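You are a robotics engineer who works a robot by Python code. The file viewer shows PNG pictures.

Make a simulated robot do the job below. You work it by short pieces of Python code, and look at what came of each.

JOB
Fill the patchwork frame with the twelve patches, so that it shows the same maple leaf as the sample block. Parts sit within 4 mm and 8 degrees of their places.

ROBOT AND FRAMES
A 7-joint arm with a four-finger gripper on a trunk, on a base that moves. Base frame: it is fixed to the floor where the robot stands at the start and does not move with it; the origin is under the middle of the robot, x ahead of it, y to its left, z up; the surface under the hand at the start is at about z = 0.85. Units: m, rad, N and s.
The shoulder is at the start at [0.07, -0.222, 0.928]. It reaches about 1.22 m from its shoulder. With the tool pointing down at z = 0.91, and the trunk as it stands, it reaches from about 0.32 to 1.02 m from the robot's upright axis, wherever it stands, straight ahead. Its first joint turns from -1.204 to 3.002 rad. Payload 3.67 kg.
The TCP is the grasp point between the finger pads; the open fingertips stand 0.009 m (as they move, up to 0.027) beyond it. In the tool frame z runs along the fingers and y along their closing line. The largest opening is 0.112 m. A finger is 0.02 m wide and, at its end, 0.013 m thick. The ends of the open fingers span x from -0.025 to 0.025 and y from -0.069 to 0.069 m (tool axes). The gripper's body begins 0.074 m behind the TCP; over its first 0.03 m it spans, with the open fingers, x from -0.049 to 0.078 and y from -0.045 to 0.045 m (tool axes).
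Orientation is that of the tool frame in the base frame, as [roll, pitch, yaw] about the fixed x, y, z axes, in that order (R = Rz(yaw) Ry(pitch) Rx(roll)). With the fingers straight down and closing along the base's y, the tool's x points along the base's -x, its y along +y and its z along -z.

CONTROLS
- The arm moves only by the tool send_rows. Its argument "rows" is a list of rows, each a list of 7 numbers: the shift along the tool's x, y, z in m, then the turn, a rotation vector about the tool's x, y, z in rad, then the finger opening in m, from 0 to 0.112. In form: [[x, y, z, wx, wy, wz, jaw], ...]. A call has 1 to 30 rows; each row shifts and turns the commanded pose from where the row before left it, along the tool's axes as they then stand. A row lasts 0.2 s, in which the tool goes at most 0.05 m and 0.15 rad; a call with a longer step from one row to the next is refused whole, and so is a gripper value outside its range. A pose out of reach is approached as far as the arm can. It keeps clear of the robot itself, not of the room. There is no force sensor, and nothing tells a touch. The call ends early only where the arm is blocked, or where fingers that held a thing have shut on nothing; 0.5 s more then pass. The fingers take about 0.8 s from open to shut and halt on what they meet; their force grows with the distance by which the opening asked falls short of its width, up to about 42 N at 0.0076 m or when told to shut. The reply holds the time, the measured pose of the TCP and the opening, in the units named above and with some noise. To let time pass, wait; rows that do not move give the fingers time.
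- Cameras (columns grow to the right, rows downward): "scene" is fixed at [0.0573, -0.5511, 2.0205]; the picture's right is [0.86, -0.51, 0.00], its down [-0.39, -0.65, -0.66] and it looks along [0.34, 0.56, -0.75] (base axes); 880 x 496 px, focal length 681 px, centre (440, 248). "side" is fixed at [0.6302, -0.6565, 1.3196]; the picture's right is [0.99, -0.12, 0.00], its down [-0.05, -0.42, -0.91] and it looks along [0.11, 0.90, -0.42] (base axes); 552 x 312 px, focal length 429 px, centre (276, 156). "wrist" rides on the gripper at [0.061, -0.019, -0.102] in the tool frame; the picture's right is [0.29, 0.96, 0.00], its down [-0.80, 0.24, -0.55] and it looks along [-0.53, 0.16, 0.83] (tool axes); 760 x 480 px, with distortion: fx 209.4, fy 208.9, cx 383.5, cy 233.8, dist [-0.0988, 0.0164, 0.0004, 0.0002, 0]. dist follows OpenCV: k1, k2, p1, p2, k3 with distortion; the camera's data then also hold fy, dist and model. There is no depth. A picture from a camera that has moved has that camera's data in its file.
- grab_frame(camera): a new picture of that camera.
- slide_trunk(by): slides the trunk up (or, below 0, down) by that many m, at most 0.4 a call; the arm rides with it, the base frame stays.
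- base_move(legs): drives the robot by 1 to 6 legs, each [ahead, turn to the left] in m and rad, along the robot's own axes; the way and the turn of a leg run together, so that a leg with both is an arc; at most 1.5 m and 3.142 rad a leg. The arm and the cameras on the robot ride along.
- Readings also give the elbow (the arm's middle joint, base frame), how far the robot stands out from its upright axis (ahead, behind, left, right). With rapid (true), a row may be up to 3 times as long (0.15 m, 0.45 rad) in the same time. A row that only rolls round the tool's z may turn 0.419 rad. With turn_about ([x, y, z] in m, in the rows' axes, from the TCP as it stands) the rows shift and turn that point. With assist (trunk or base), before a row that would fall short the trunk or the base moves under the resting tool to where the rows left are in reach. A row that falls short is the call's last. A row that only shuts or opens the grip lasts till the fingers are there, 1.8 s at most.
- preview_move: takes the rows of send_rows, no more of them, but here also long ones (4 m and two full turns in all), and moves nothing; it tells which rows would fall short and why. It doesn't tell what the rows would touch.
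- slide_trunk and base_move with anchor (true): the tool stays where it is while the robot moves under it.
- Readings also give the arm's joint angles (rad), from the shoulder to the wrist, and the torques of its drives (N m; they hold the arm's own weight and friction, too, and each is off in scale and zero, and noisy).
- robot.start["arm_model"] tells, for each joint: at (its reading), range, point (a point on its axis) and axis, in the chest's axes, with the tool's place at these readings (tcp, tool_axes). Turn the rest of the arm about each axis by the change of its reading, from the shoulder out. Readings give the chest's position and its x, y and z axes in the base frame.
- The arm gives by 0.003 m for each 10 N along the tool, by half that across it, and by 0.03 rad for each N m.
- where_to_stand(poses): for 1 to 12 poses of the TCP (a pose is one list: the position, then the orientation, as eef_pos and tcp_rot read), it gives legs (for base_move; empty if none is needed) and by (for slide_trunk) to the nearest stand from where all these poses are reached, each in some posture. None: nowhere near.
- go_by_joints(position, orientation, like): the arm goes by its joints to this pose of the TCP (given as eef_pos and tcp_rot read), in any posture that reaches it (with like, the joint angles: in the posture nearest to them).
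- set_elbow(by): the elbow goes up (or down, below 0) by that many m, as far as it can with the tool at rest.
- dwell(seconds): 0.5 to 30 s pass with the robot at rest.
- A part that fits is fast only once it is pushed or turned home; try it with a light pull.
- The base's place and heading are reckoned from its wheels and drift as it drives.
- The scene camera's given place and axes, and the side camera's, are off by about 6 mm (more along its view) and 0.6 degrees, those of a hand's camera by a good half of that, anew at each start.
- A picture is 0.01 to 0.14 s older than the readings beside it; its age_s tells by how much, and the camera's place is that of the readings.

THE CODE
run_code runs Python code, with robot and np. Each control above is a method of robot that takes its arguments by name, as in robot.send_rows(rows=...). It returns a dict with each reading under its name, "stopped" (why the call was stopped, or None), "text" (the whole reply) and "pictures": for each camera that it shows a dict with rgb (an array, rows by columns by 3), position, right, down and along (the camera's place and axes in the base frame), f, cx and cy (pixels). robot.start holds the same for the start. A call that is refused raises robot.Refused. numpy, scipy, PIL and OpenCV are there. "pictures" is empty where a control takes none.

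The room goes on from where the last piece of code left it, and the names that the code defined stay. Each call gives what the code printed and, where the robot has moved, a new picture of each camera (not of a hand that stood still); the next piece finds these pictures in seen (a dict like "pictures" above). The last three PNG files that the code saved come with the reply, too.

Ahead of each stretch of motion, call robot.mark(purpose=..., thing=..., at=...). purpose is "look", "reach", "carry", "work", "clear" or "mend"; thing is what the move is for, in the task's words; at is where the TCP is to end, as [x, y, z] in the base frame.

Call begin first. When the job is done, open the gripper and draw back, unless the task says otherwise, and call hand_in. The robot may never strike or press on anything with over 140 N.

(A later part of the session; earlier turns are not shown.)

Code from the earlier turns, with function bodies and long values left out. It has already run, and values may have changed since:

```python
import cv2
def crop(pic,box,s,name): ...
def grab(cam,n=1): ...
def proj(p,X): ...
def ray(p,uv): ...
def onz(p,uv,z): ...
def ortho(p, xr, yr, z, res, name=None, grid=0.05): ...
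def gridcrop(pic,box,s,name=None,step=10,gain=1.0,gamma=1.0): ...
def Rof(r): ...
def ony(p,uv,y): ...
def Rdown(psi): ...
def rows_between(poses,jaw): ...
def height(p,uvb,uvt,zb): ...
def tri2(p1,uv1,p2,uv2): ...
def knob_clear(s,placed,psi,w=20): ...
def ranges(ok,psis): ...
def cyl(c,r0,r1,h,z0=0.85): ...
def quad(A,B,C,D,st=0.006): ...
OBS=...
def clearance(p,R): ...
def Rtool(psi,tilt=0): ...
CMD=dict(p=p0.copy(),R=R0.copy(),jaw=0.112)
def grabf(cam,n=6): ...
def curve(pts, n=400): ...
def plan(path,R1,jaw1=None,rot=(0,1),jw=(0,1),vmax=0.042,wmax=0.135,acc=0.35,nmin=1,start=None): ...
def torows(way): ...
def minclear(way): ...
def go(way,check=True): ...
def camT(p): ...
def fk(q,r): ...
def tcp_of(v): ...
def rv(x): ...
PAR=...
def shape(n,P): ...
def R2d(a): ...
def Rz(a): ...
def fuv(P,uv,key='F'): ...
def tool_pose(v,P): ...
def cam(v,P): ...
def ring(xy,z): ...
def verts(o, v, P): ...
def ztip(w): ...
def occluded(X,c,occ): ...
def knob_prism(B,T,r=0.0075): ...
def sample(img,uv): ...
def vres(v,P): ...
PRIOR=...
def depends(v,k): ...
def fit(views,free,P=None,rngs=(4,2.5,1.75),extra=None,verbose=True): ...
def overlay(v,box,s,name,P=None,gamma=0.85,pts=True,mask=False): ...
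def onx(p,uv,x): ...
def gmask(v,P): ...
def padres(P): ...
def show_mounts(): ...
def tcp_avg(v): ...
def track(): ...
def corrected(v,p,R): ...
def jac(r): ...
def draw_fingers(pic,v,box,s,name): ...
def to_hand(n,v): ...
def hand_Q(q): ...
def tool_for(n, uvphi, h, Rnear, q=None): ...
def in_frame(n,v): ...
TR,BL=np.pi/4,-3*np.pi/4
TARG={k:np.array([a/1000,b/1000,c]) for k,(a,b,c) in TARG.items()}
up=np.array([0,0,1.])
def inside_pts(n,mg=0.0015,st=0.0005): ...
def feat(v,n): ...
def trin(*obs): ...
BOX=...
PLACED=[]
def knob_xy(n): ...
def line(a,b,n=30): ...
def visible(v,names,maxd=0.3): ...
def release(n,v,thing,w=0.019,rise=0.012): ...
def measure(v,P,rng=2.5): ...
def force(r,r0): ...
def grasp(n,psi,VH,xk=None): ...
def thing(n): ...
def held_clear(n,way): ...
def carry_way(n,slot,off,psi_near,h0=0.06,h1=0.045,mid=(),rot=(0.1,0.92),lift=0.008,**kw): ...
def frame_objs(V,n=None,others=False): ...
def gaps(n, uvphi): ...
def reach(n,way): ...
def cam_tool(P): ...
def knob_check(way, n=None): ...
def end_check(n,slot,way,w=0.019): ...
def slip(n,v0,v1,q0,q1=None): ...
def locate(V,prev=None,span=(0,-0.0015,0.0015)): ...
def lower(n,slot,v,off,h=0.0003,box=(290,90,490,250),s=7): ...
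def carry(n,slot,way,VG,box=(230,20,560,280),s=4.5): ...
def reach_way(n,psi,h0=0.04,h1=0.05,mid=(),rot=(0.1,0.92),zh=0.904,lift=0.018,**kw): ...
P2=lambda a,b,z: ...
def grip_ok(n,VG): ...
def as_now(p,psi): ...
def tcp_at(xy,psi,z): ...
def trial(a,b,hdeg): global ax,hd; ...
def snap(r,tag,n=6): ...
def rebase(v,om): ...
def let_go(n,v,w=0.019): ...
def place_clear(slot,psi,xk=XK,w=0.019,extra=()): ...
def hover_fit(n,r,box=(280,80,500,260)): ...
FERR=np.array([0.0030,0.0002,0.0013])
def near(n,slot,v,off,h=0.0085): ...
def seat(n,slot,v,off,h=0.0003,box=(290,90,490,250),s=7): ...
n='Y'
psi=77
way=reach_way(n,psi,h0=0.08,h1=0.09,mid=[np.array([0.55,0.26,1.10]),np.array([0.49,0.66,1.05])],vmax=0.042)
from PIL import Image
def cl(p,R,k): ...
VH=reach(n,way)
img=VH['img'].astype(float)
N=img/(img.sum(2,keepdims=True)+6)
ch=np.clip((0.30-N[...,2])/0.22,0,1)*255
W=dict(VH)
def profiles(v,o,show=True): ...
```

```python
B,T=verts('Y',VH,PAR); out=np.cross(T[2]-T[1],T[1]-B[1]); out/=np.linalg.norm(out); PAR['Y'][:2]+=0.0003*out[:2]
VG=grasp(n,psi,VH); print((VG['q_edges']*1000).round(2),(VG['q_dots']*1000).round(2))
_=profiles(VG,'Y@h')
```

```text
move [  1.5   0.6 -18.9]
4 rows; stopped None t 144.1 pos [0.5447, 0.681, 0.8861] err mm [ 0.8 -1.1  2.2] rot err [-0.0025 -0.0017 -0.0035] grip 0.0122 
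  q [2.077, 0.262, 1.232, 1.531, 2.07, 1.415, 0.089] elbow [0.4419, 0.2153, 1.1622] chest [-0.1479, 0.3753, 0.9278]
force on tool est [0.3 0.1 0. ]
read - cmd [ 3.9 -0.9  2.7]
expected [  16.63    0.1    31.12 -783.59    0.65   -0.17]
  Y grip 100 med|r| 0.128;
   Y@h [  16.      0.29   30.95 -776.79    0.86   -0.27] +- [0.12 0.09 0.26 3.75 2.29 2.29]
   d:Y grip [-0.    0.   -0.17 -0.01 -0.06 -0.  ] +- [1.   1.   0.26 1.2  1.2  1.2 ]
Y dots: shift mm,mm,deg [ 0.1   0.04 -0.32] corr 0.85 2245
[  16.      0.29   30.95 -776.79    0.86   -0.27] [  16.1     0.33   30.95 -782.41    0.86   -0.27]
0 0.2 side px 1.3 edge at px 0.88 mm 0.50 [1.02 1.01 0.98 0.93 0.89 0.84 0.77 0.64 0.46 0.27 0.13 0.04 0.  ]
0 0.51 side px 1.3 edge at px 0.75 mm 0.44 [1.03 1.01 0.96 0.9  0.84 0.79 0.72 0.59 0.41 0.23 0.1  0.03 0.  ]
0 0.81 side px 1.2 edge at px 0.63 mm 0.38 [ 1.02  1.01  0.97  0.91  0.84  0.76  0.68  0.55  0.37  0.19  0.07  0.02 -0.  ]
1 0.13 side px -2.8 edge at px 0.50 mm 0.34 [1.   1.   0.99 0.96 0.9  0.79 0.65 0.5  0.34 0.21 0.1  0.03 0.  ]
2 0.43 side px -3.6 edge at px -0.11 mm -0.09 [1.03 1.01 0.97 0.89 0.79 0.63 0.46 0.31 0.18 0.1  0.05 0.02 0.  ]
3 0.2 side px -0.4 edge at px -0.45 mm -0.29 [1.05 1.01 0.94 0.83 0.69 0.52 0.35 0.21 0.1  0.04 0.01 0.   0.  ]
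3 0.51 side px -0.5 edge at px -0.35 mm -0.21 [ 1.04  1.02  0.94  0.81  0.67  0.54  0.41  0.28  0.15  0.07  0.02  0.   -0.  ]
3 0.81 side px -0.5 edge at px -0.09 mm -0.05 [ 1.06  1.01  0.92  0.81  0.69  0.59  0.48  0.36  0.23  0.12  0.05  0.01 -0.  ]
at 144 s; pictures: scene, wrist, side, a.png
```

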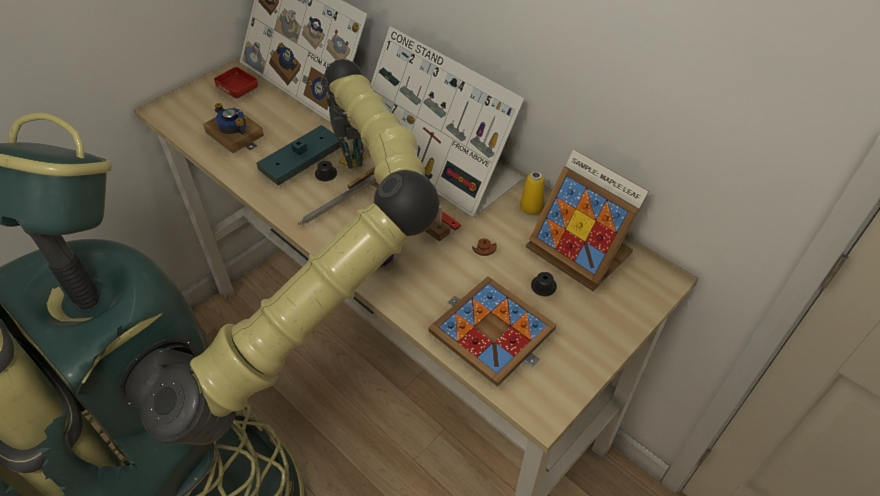

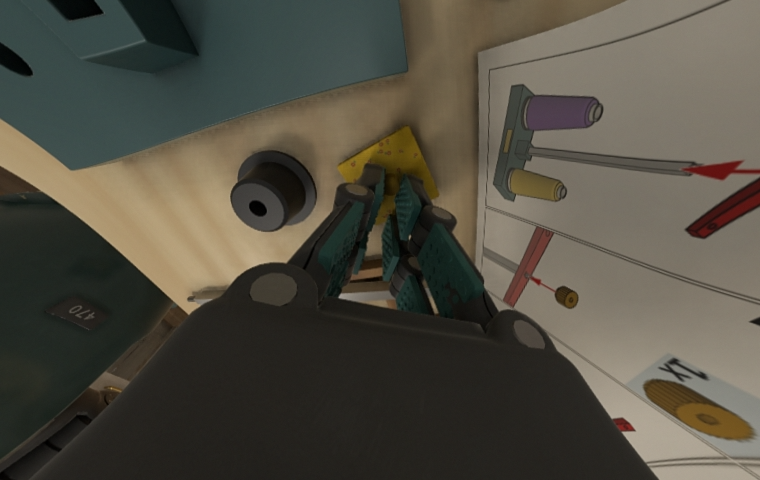

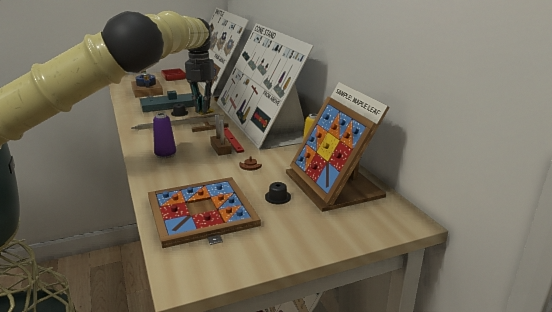

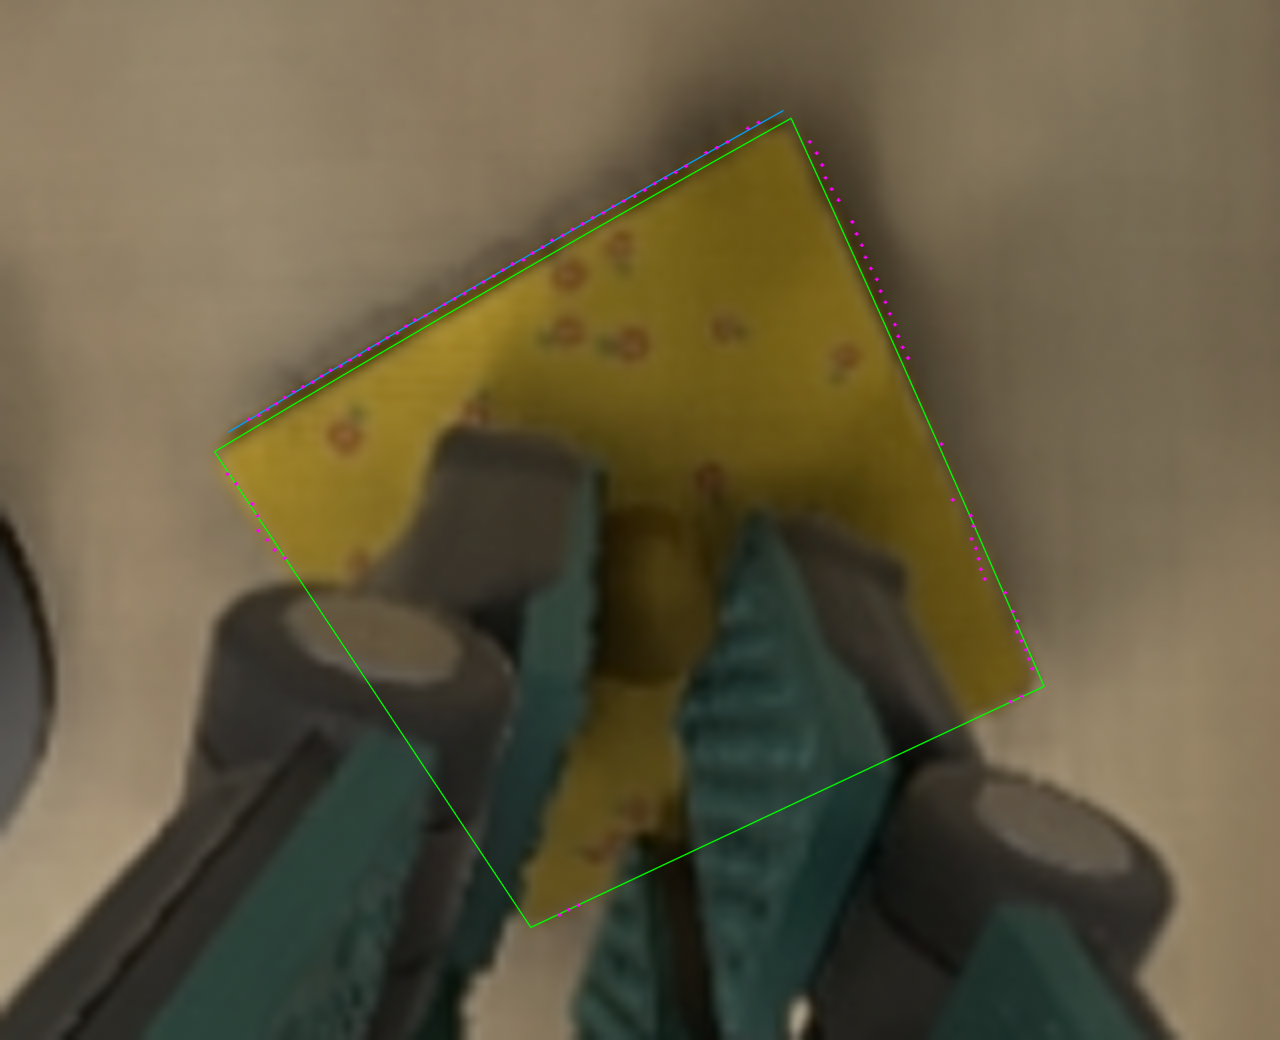

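```python
grip_ok(n,VG); PAR['Y@h'][:2]+=[-0.00015,-0.00015]
OFFS=FERR.copy(); slot='Y'
def best_spot():
    best=(-9,None)
    for u in np.arange(-1,1.01,0.1):
        for v in np.arange(-1.5,1.01,0.1):
            for ph in (-0.01,-0.005,0,0.005):
                g=gaps('Y',np.array([u/1000,v/1000,ph])); s=-np.log(np.sum(np.exp(-np.array(list(g.values()))/0.3)))*0.3
                if s>best[0]: best=(s,np.array([u/1000,v/1000,ph]),g)
    print(best); return best[1]
TARG['Y']=best_spot()
way=carry_way(n,slot,(0,0),60,h0=0.10,h1=0.08,mid=[np.array([0.49,0.66,1.05]),np.array([0.54,0.26,1.10])],rot=(0.15,0.92)); end_check(n,slot,way)
print(np.array([w[0] for w in way]).round(3))
assert minclear(way)[0]>14 and held_clear(n,way)[0]>10
V=carry(n,slot,way,VG); _=profiles(V,'Y@h')
```

```text
(np.float64(1.1798637053214447), array([-0.0003, -0.0001, -0.01  ]), {'stem': 1.8, 'R1': 1.8, 'O2': 2.9, 'B3': 3.8, 'BS': 1.8, 'O1': 1.7, 'B2': 3.9, 'O4': 1.7, 'R2': 2.4, 'O3': 1.6})
23 rows; psi 59.8 clear (np.float64(17.5), 'hrest') held (np.float64(23.9), 'cap2') top z 1.038
knobs: fingers 8.7 R2@f held 11.8 O1@f
[[0.544 0.682 0.893]
 [0.543 0.682 0.912]
 [0.54  0.676 0.939]
 [0.534 0.658 0.971]
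 [0.529 0.629 0.993]
 [0.527 0.595 1.009]
 [0.525 0.56  1.02 ]
 [0.525 0.523 1.028]
 [0.526 0.486 1.034]
 [0.527 0.449 1.037]
 [0.528 0.412 1.038]
 [0.53  0.375 1.038]
 [0.532 0.338 1.036]
 [0.535 0.3   1.032]
 [0.538 0.264 1.026]
 [0.54  0.227 1.019]
 [0.543 0.191 1.009]
 [0.546 0.157 0.996]
 [0.549 0.123 0.979]
 [0.551 0.093 0.957]
 [0.553 0.076 0.936]
 [0.553 0.069 0.919]
 [0.553 0.068 0.909]]
23 rows; stopped None t 149.9 pos [0.5516, 0.068, 0.9112] err mm [-1.7  0.3  1.8] rot err [ 0.0006 -0.0024  0.0001] grip 0.0122 
  q [2.375, 1.365, 1.091, 1.967, 1.831, 1.794, -0.162] elbow [0.228, -0.2672, 1.0164] chest [-0.1475, 0.3767, 0.9291]
read - cmd [ 2.4 -0.4  2.2]
Y dots: shift mm,mm,deg [-0.04 -0.05 -0.15] corr 0.92 2528
  Y over 1867 med|r| 0.127;
   d:Y over [ 0.18  0.15  0.42 -0.92 -0.66 -0.09] +- [0.06 0.06 0.05 0.8  0.71 0.38]
  Y over 1865 med|r| 0.111;
   d:Y over [ 0.19  0.16  0.41 -0.86 -0.42 -0.1 ] +- [0.08 0.07 0.06 0.88 0.83 0.58]
   R1@f [52.28 -0.39 -2.12] +- [0.2  0.12 4.79]
   B1@f [ 61.82  60.95 785.52] +- [0.13 0.1  3.77]
   O2@f [   44.52    44.27 -2350.27] +- [0.1  0.1  3.71]
   B3@f [ 10.18  60.27 777.02] +- [0.1  0.09 3.12]
   BS@f [-52.21  52.19  -8.61] +- [0.07 0.07 2.61]
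   O1@f [-43.9    9.41 772.18] +- [0.08 0.08 2.96]
   B2@f [  -61.14    -9.1  -2357.2 ] +- [0.07 0.09 2.77]
   B4@f [  -61.36   -60.21 -2362.95] +- [0.08 0.1  3.07]
   O4@f [-43.73 -43.38 779.65] +- [0.09 0.09 3.22]
   R2@f [ -0.4  -53.3   -2.58] +- [0.1  0.13 4.12]
   O3@f [   -8.74    43.39 -2359.16] +- [0.09 0.13 3.33]
Y in frame: uv mm [-0.12 -0.09] phi deg -0.63 above floor mm 17.9 tilt [-0.004  0.001]
{'stem': 1.7, 'R1': 1.6, 'O2': 2.7, 'B3': 3.8, 'BS': 2.0, 'O1': 1.9, 'B2': 4.1, 'O4': 1.8, 'R2': 2.4, 'O3': 1.4}
0 0.2 side px 1.3 edge at px 0.46 mm 0.26 [1.   1.01 0.99 0.92 0.83 0.73 0.62 0.49 0.4  0.4  0.36 0.21 0.  ]
0 0.51 side px 1.3 edge at px 0.82 mm 0.48 [ 1.04  1.01  0.95  0.87  0.8   0.74  0.67  0.56  0.47  0.39  0.29  0.14 -0.  ]
0 0.81 side px 1.2 edge at px 0.73 mm 0.44 [ 1.01  1.01  0.98  0.93  0.87  0.79  0.7   0.57  0.42  0.28  0.16  0.06 -0.  ]
1 0.13 side px -2.8 edge at px 0.65 mm 0.45 [1.   1.   1.   1.   1.   0.96 0.82 0.58 0.33 0.14 0.04 0.01 0.  ]
2 0.43 side px -3.6 edge at px 0.24 mm 0.19 [ 1.02  1.01  0.98  0.92  0.83  0.71  0.57  0.42  0.28  0.17  0.08  0.03 -0.  ]
3 0.2 side px -0.4 edge at px -0.08 mm -0.05 [ 1.01  1.    0.99  0.94  0.84  0.68  0.47  0.26  0.12  0.04  0.01 -0.   -0.  ]
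3 0.51 side px -0.5 edge at px -0.19 mm -0.11 [0.99 1.   1.01 1.02 0.96 0.72 0.37 0.11 0.04 0.04 0.04 0.02 0.  ]
3 0.81 side px -0.5 edge at px -0.42 mm -0.24 [ 1.    1.    1.    0.95  0.8   0.55  0.26  0.07 -0.    0.    0.01 -0.    0.  ]
at 150 s; pictures: scene, wrist, side, b.png, a.png
```

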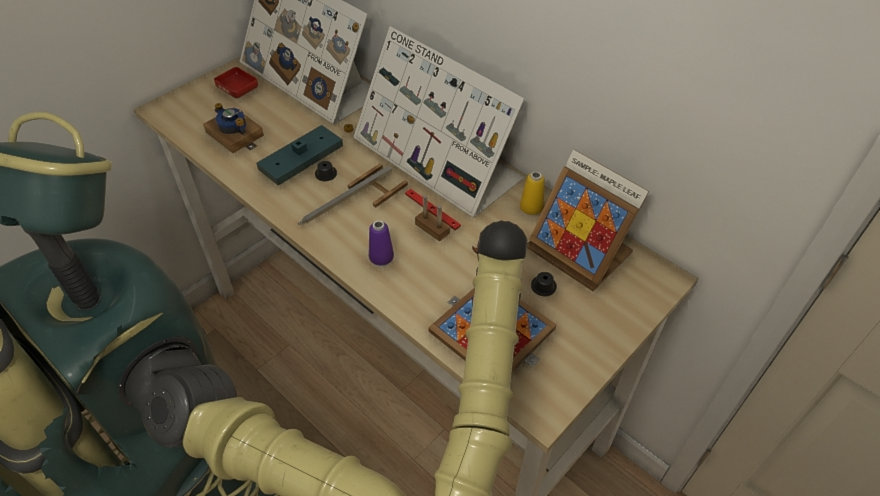

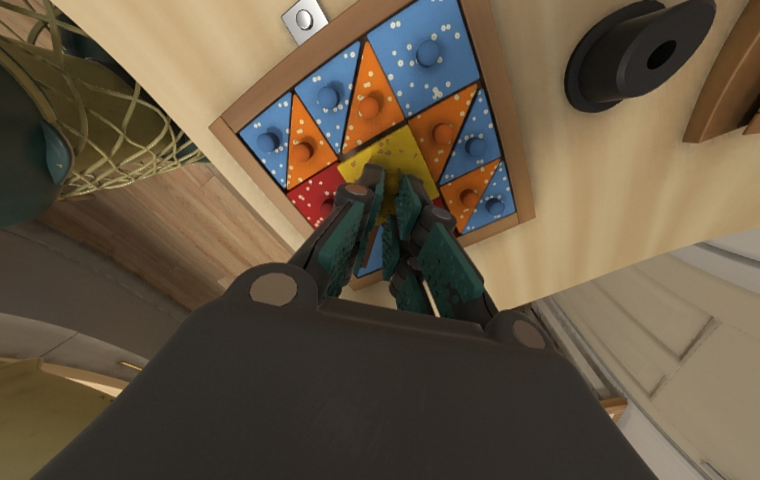

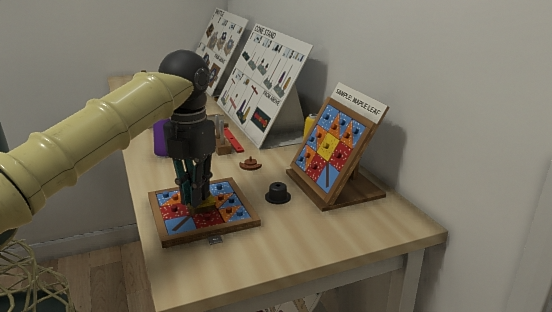

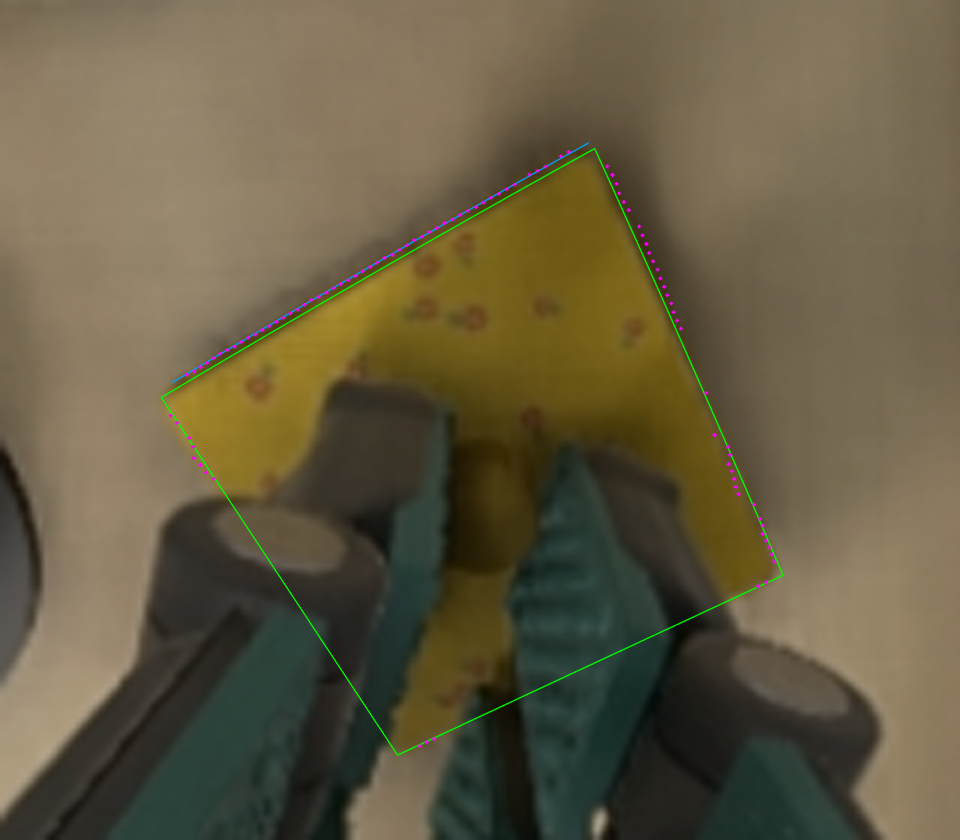

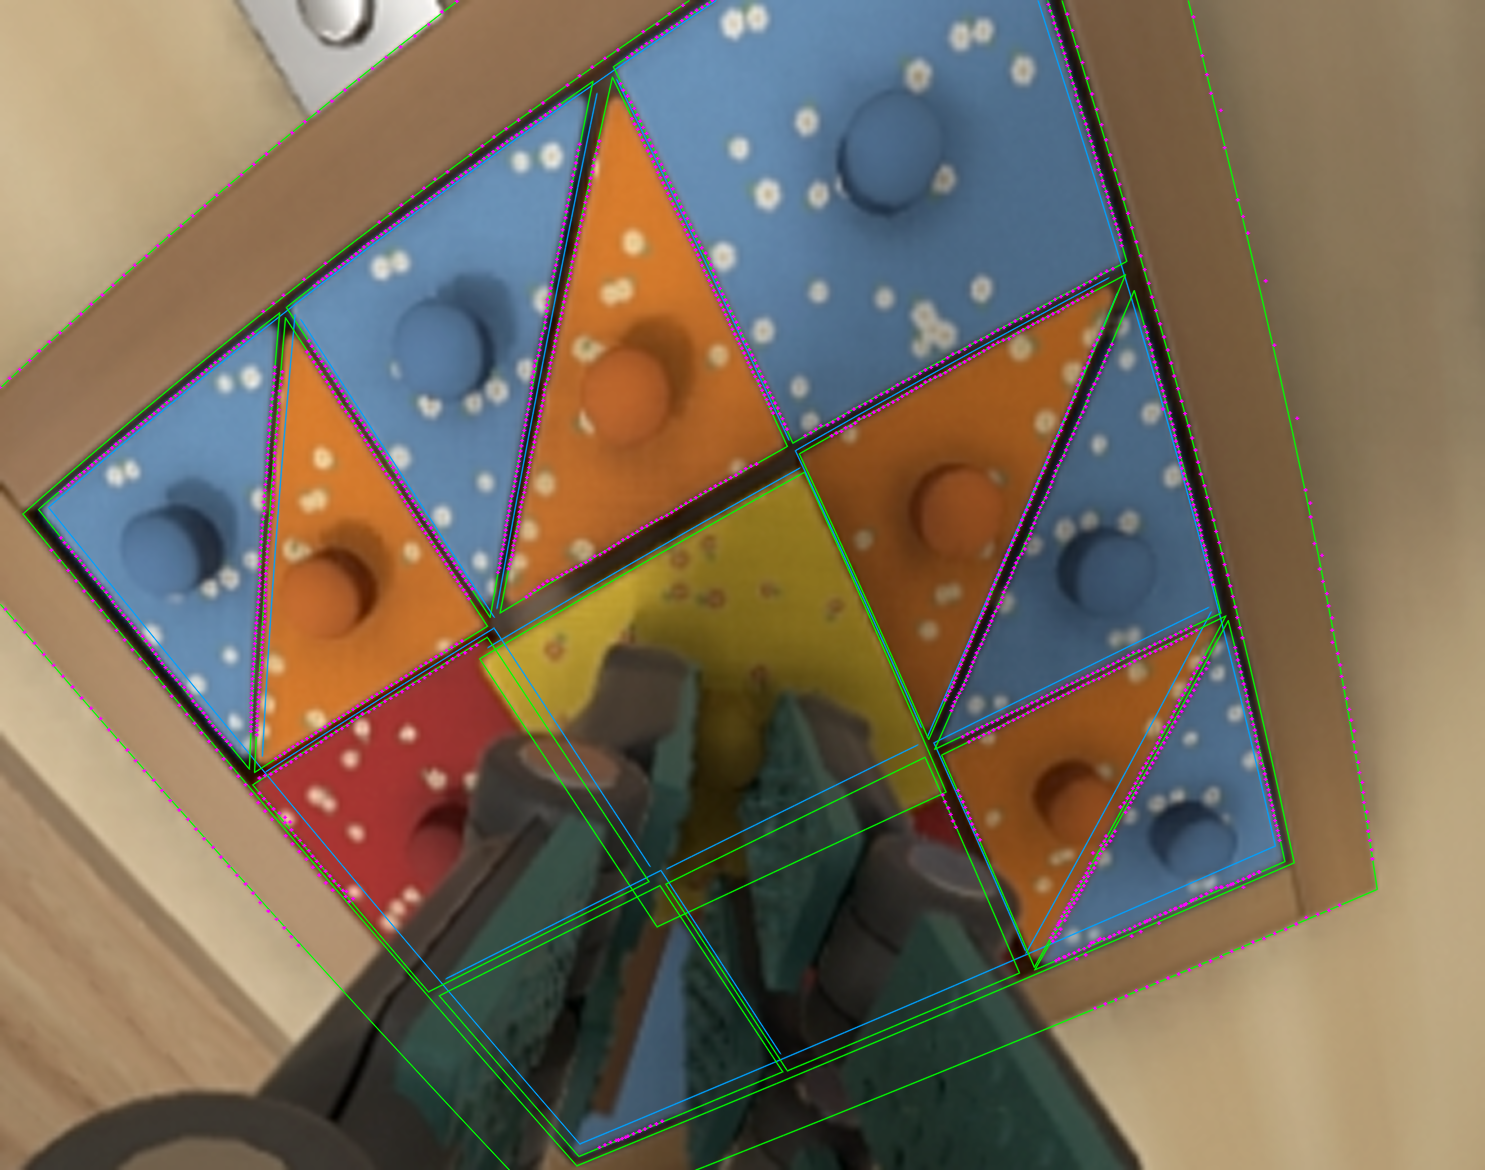

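```python
TARG['Y']=np.array([-0.0002,-0.0001,-0.008])
V=near(n,slot,V,(0,0)); assert min(V['gaps'].values())>0.6
V=seat(n,slot,V,(0,0))
```

```text
2 rows; stopped None t 150.6 pos [0.5521, 0.0681, 0.9029] err mm [-1.3  0.4  2.9] rot err [-0.0001 -0.0065 -0.0028] grip 0.0122 
  q [2.368, 1.37, 1.082, 1.974, 1.82, 1.784, -0.162] elbow [0.2258, -0.2679, 1.0136] chest [-0.1475, 0.3767, 0.9291]
read - cmd [1.5 0.4 2.6]
force on tool est [0.1 0.8 0.5]
Y dots: shift mm,mm,deg [-0.03 -0.03 -0.06] corr 0.99 2528
  Y near 1902 med|r| 0.11;
   d:Y near [ 0.67 -0.01  1.24 -1.27 -0.46  0.52] +- [0.05 0.05 0.05 0.76 0.67 0.36]
Y in frame: uv mm [-0.34  0.12] phi deg -0.63 above floor mm 9.57 tilt [-0.004  0.   ]
{'stem': 1.9, 'R1': 1.8, 'O2': 2.8, 'B3': 3.6, 'BS': 1.8, 'O1': 1.7, 'B2': 3.8, 'O4': 2.0, 'R2': 2.6, 'O3': 1.1}
3 rows; stopped None t 151.6 pos [0.553, 0.0682, 0.894] err mm [-0.4  0.7  3.2] rot err [ 0.0057 -0.0042  0.0011] grip 0.0122 
  q [2.361, 1.375, 1.075, 1.977, 1.819, 1.772, -0.173] elbow [0.2244, -0.2702, 1.0113] chest [-0.1477, 0.3768, 0.9291]
read - cmd [2.9 0.1 3.2]
force on tool est [-0.2  0.4  2.2]
Y dots: shift mm,mm,deg [-0.04  0.02 -0.01] corr 0.98 2528
  Y set 1981 med|r| 0.116;
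   d:Y set [-0.38  0.37  0.87 -1.05 -0.56  1.09] +- [0.04 0.04 0.04 0.69 0.61 0.34]
Y in frame: uv mm [-0.78 -0.5 ] phi deg -0.11 above floor mm 0.23 tilt [ 0.003 -0.005]
{'stem': 2.1, 'R1': 2.4, 'O2': 3.5, 'B3': 4.0, 'BS': 1.8, 'O1': 1.1, 'B2': 3.6, 'O4': 1.1, 'R2': 2.2, 'O3': 1.9}
at 152 s; pictures: scene, wrist, side, a.png
```

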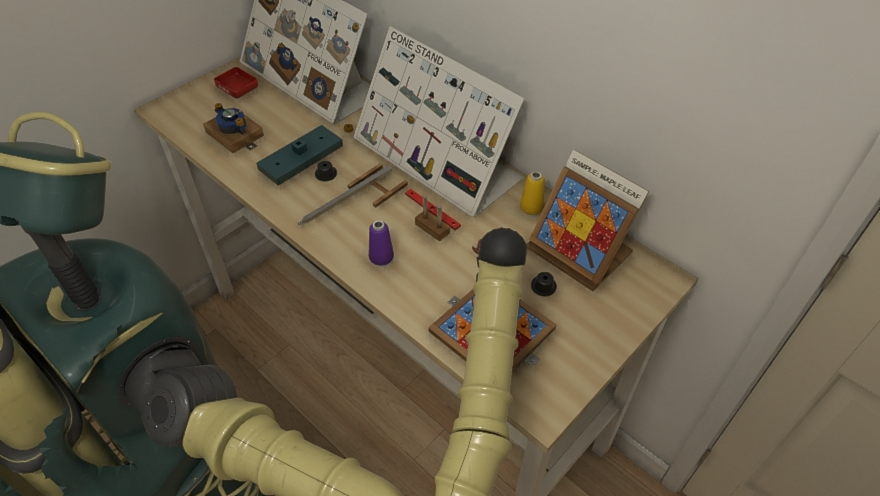

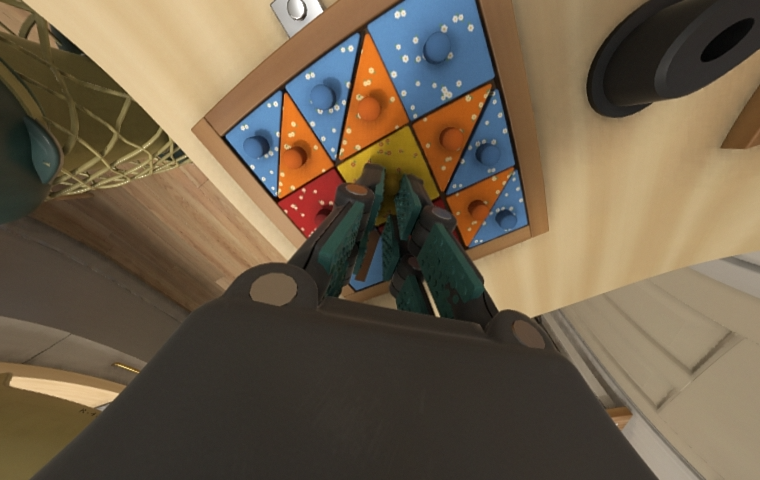

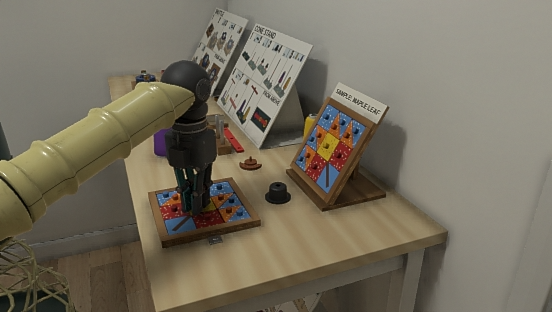

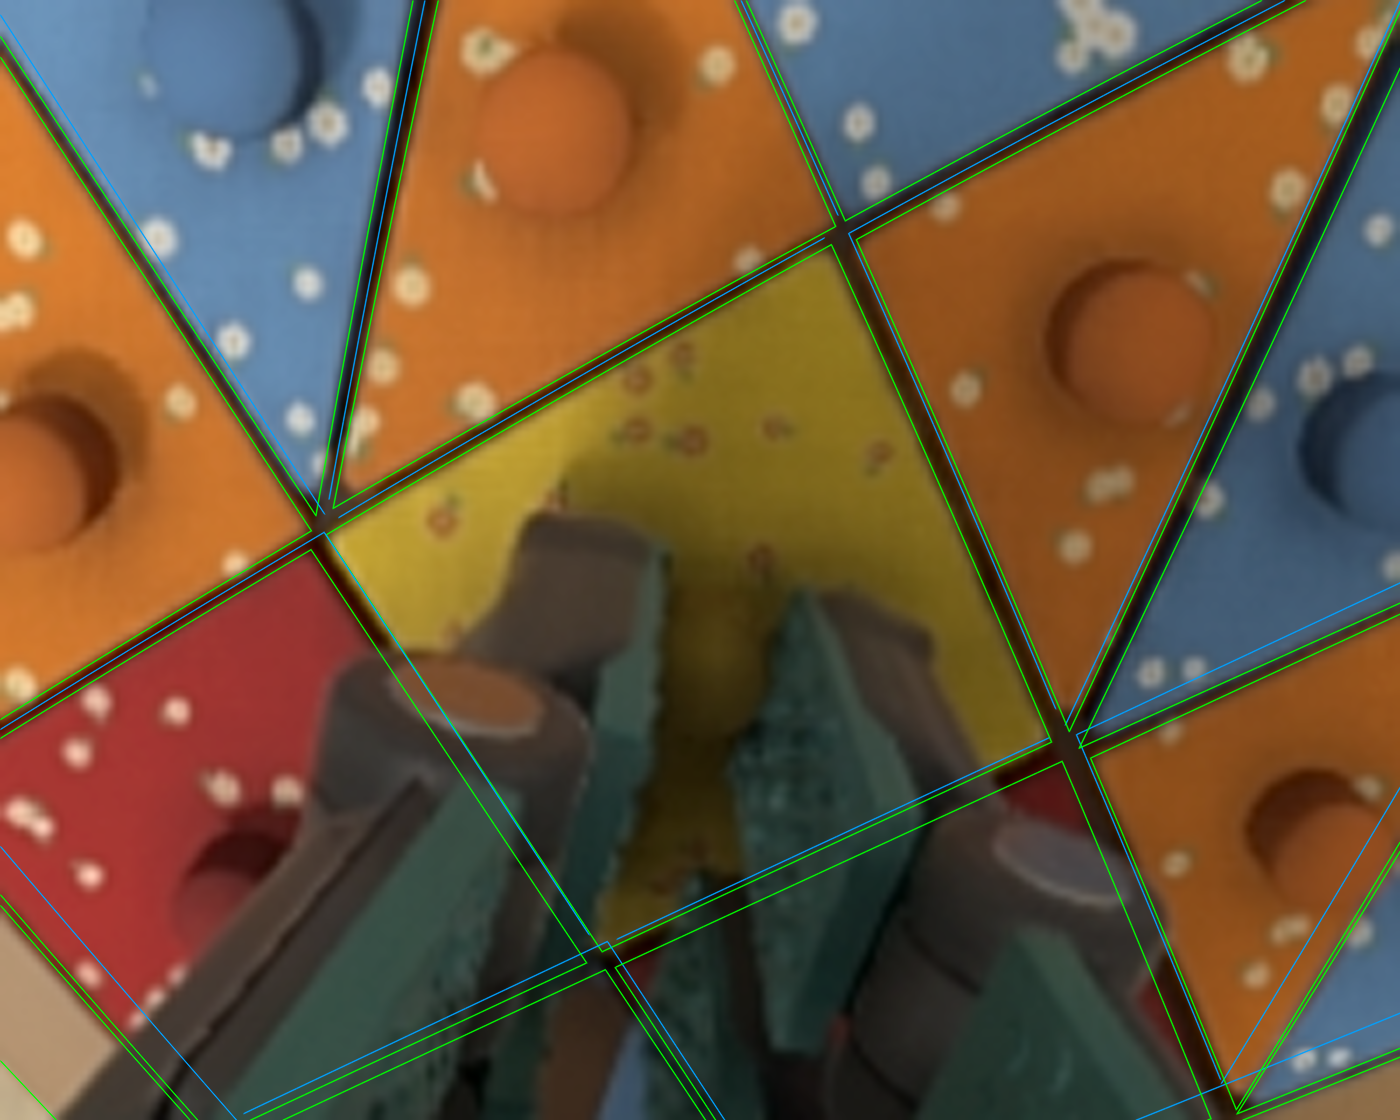

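```python
V=let_go(n,V)
end=np.array([0.46,0.03,1.01]); a=CMD['p']+0.018*up
way=plan(np.r_[line(CMD['p'],a)[:-1],curve([a,a+0.07*up,end])],CMD['R'].copy(),0.045,jw=(0.35,0.9),acc=0.25,vmax=0.038)
print(len(way),minclear(way),np.array([[*w[0],w[2]] for w in way]).round(3))
robot.mark(purpose='clear',thing=thing(n),at=[float(x) for x in end])
r=go(way); VF=snap(r,'final'); frame_objs(VF); locate(VF)
for o in PLACED: PRIOR[o]=(PAR[o].copy(),np.array([0.002,0.002,0.05]))
fit([VF],['d:final']+PLACED,rngs=(1.75,),verbose=False)
NOM={'BS':(-52,52,0),'O3':(-8.75,43.25,BL),'B3':(8.75,60.75,TR),'O2':(43.25,43.25,BL),'B1':(60.75,60.75,TR),'O1':(-43.25,8.75,TR),'B2':(-60.75,-8.75,BL),'Y':(0,0,0),'R1':(52,0,0),'O4':(-43.25,-43.25,TR),'B4':(-60.75,-60.75,BL),'R2':(0,-52,0)}
for k,q in NOM.items():
    p=PAR[k+'@f']; print(k,(p[:2]*1000).round(1),'off mm',np.hypot(*(p[:2]*1000-q[:2])).round(1),'deg',np.degrees(p[2]-q[2]).round(1))
overlay(VF,(350,20,600,240),5,'a.png',pts=False)
```

```text
Y in frame: uv mm [-0.78 -0.5 ] phi deg -0.11 above floor mm 0.23 tilt [ 0.003 -0.005]
1 rows; stopped None t 152.5 pos [0.553, 0.0684, 0.8939] err mm [-0.4  0.9  3.1] rot err [-0.004  -0.001   0.0022] grip 0.0191 
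  q [2.361, 1.372, 1.073, 1.977, 1.819, 1.777, -0.171] elbow [0.2265, -0.2705, 1.0094] chest [-0.1475, 0.3768, 0.9291]
read - cmd [2.4 0.5 3.1]
force on tool est [ 0.4 -0.9 -0.9]
  Y off 2038 med|r| 0.117;
   d:Y off [-0.43  0.11  0.53 -0.12  0.31  0.53] +- [0.04 0.04 0.04 0.68 0.61 0.34]
Y in frame: uv mm [-0.62 -0.95] phi deg -0.1 above floor mm -0.24 tilt [0.006 0.002]
Y dots: shift mm,mm,deg [-0.04 -0.08 -0.06] corr 0.93 2217
Y in frame: uv mm [-0.65 -1.03] phi deg -0.16 above floor mm 0.0 tilt [0.006 0.002]
{'stem': 2.0, 'R1': 2.3, 'O2': 3.4, 'B3': 4.5, 'BS': 2.3, 'O1': 1.2, 'B2': 3.7, 'O4': 1.0, 'R2': 1.6, 'O3': 2.5}
8 (np.float64(109.3), 'cap1') [[0.553 0.067 0.899 0.019]
 [0.553 0.067 0.917 0.019]
 [0.548 0.065 0.941 0.019]
 [0.53  0.058 0.97  0.026]
 [0.504 0.048 0.99  0.036]
 [0.483 0.039 1.001 0.045]
 [0.468 0.033 1.007 0.045]
 [0.46  0.03  1.01  0.045]]
8 rows; stopped None t 154.7 pos [0.4581, 0.0302, 1.0108] err mm [-1.9  0.2  0.8] rot err [ 0.0038 -0.0054  0.0021] grip 0.0446 
  q [2.854, 1.431, 0.871, 2.04, 1.988, 2.007, -0.119] elbow [0.1759, -0.296, 1.0174] chest [-0.1478, 0.3757, 0.928]
read - cmd [1.6 0.8 1.5]
  final 1828 med|r| 0.185;
   d:final [-0.19  0.54  0.68 -0.74 -0.28  1.05] +- [0.14 0.17 0.16 0.92 0.85 0.5 ]
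BS [-52.   52.6] off mm 0.6 deg -0.6
O3 [-8.5 43.2] off mm 0.2 deg -0.2
B3 [10.2 60.6] off mm 1.5 deg -0.4
O2 [44.8 44.4] off mm 1.9 deg 0.3
B1 [61.7 61.1] off mm 1.0 deg -0.1
O1 [-43.8   9.7] off mm 1.1 deg -0.7
B2 [-61.   -8.8] off mm 0.2 deg -0.1
Y [-0.2 -1.1] off mm 1.2 deg -0.0
R1 [52.7 -0.6] off mm 0.9 deg -0.2
O4 [-43.6 -43.2] off mm 0.4 deg -0.3
B4 [-61.1 -60.1] off mm 0.7 deg -0.2
R2 [  0.2 -53.4] off mm 1.4 deg -0.2
at 155 s; pictures: scene, wrist, side, a.png
```

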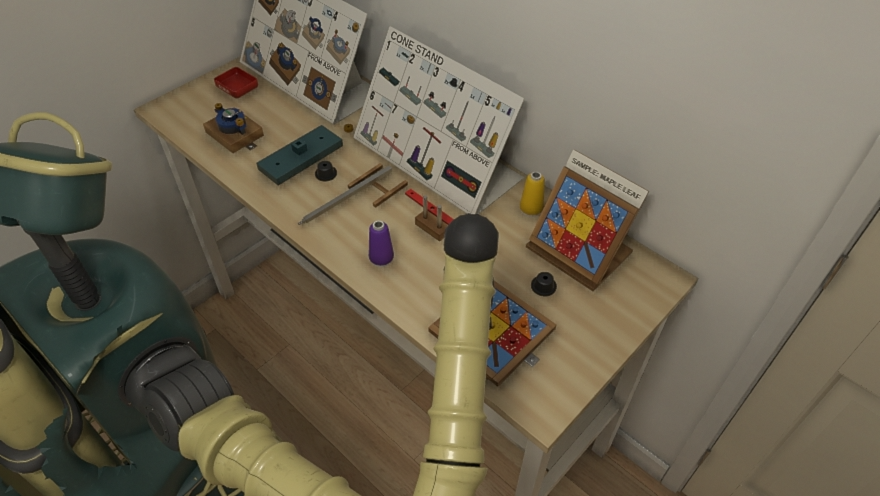

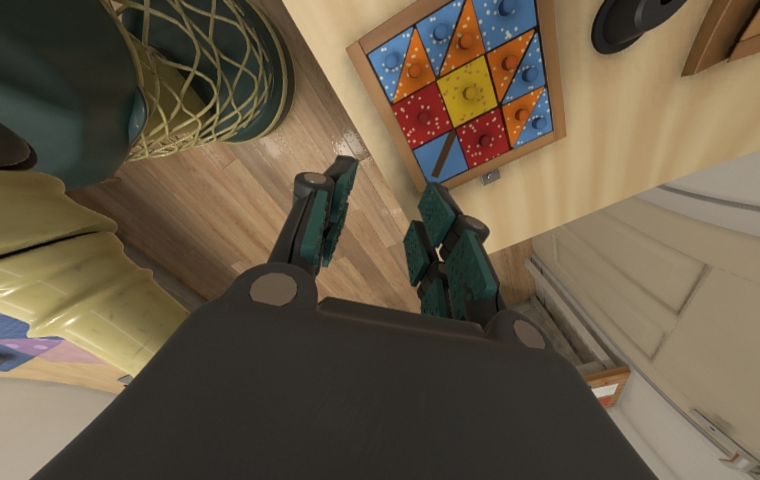

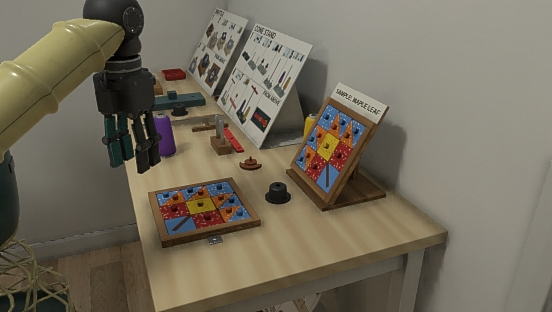

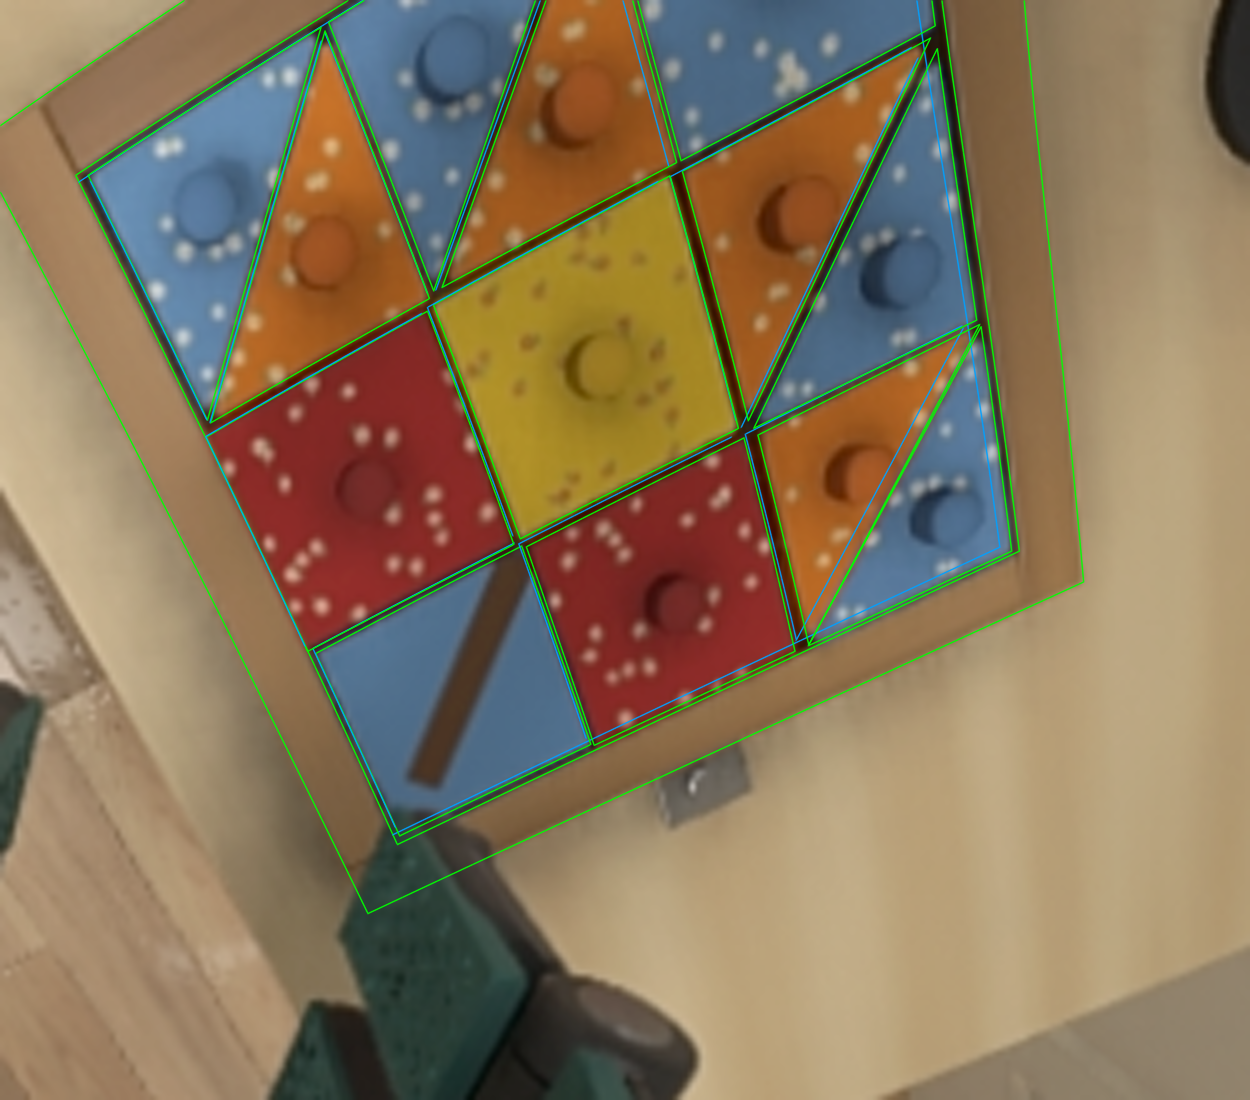

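```python
sc=np.mean([robot.grab_frame(camera='scene')['pictures']['scene']['rgb'] for _ in range(4)],0).astype(np.uint8)
sd=np.mean([robot.grab_frame(camera='side')['pictures']['side']['rgb'] for _ in range(4)],0).astype(np.uint8)
dst=np.float32([[50,50],[450,50],[450,450],[50,450]])
w=lambda im,src:cv2.warpPerspective(im,cv2.getPerspectiveTransform(np.float32(src),dst),(500,500),flags=cv2.INTER_CUBIC)
S=w(sc,[[567,176],[630,211],[594,275],[536,237]])
Fs=w(sd,[[227,182],[251,218],[168,234],[156,195]])
g=(np.arange(500)-250)/400*0.1575; U,Vv=np.meshgrid(g,-g); xy=fuv(PAR,np.c_[U.ravel(),Vv.ravel()]); uv=proj(cam(VF,PAR),ring(xy,PAR['zt'][0]+PAR['Ff'][0]+PAR['th'][0])).reshape(500,500,2).astype(np.float32)
Fw=cv2.remap(np.clip(VF['img'],0,255).astype(np.uint8),uv[...,0],uv[...,1],cv2.INTER_CUBIC)
Image.fromarray(np.hstack([S,Fw,Fs])).save('a.png')
s0=robot.start['pictures']['scene']['rgb']; d0=robot.start['pictures']['side']['rgb']
Image.fromarray(np.vstack([s0[:400,130:710],sc[:400,130:710]])).resize((1044,1440),Image.LANCZOS).save('b.png')
Image.fromarray(np.vstack([d0[:260,100:460],sd[:260,100:460]])).resize((900,1300),Image.LANCZOS).save('c.png')
```

```text
at 155 s; pictures: a.png, b.png, c.png
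```

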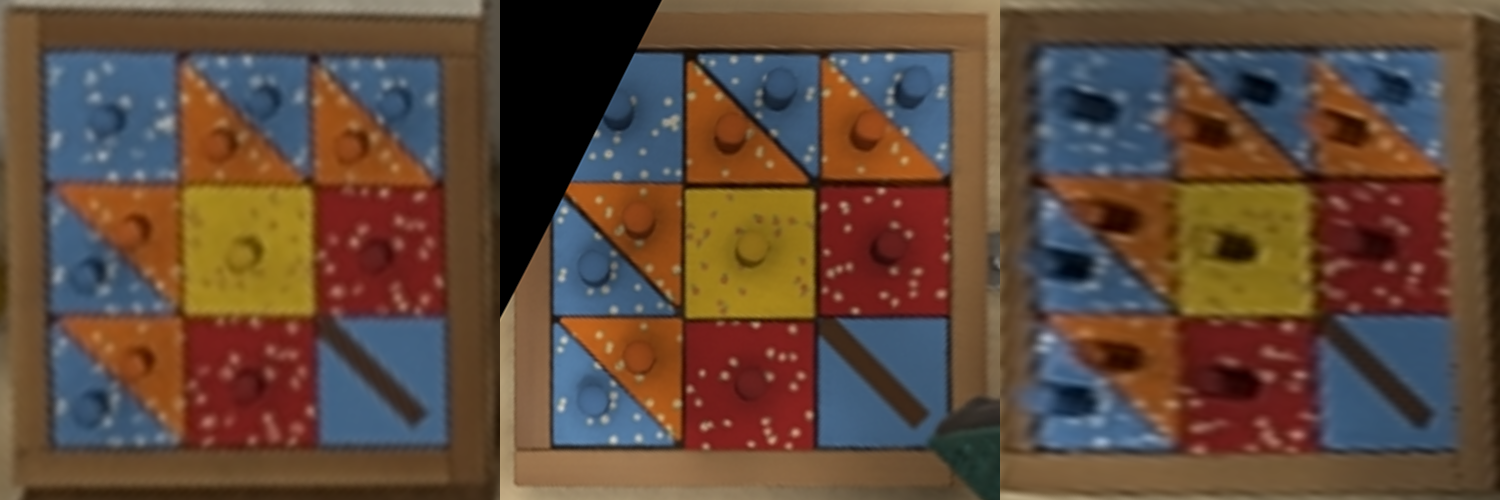

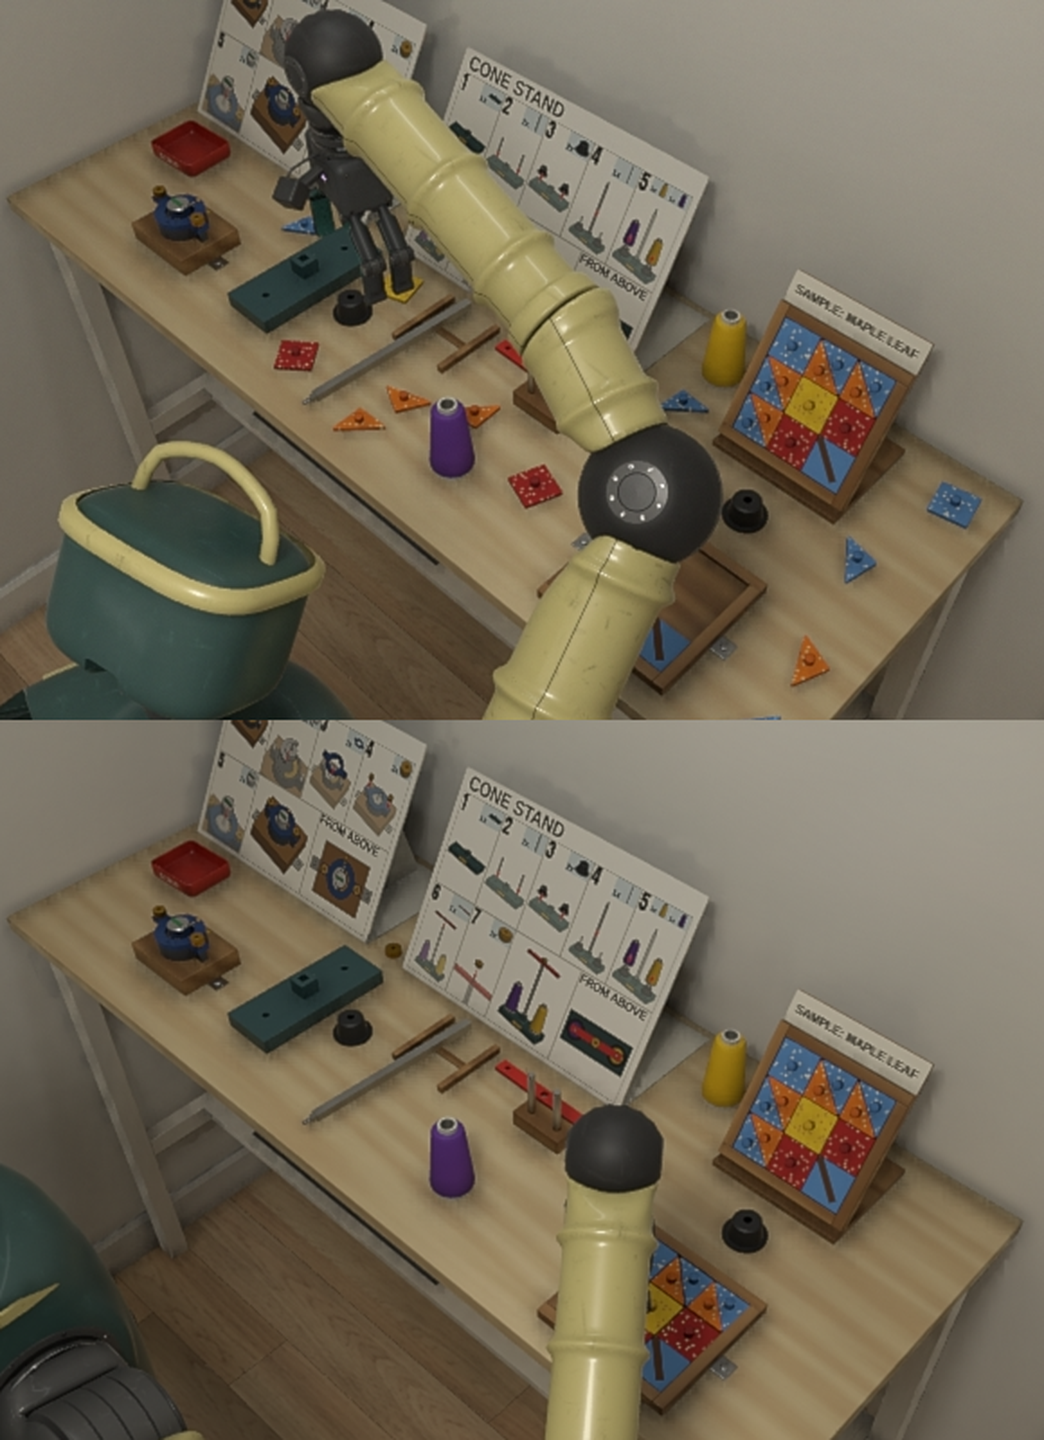

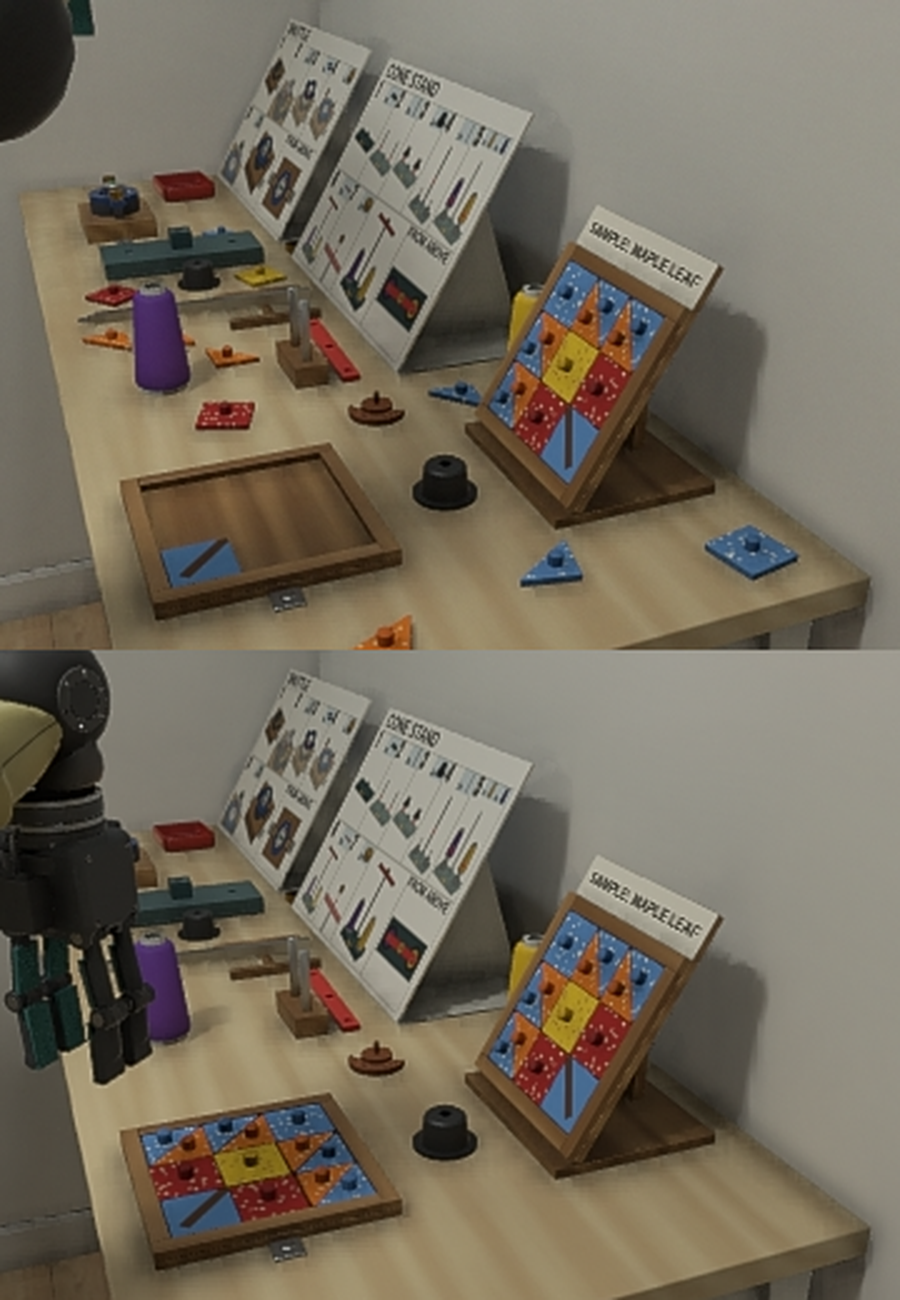

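Request:
hand_in()

```text
Handed in.
```

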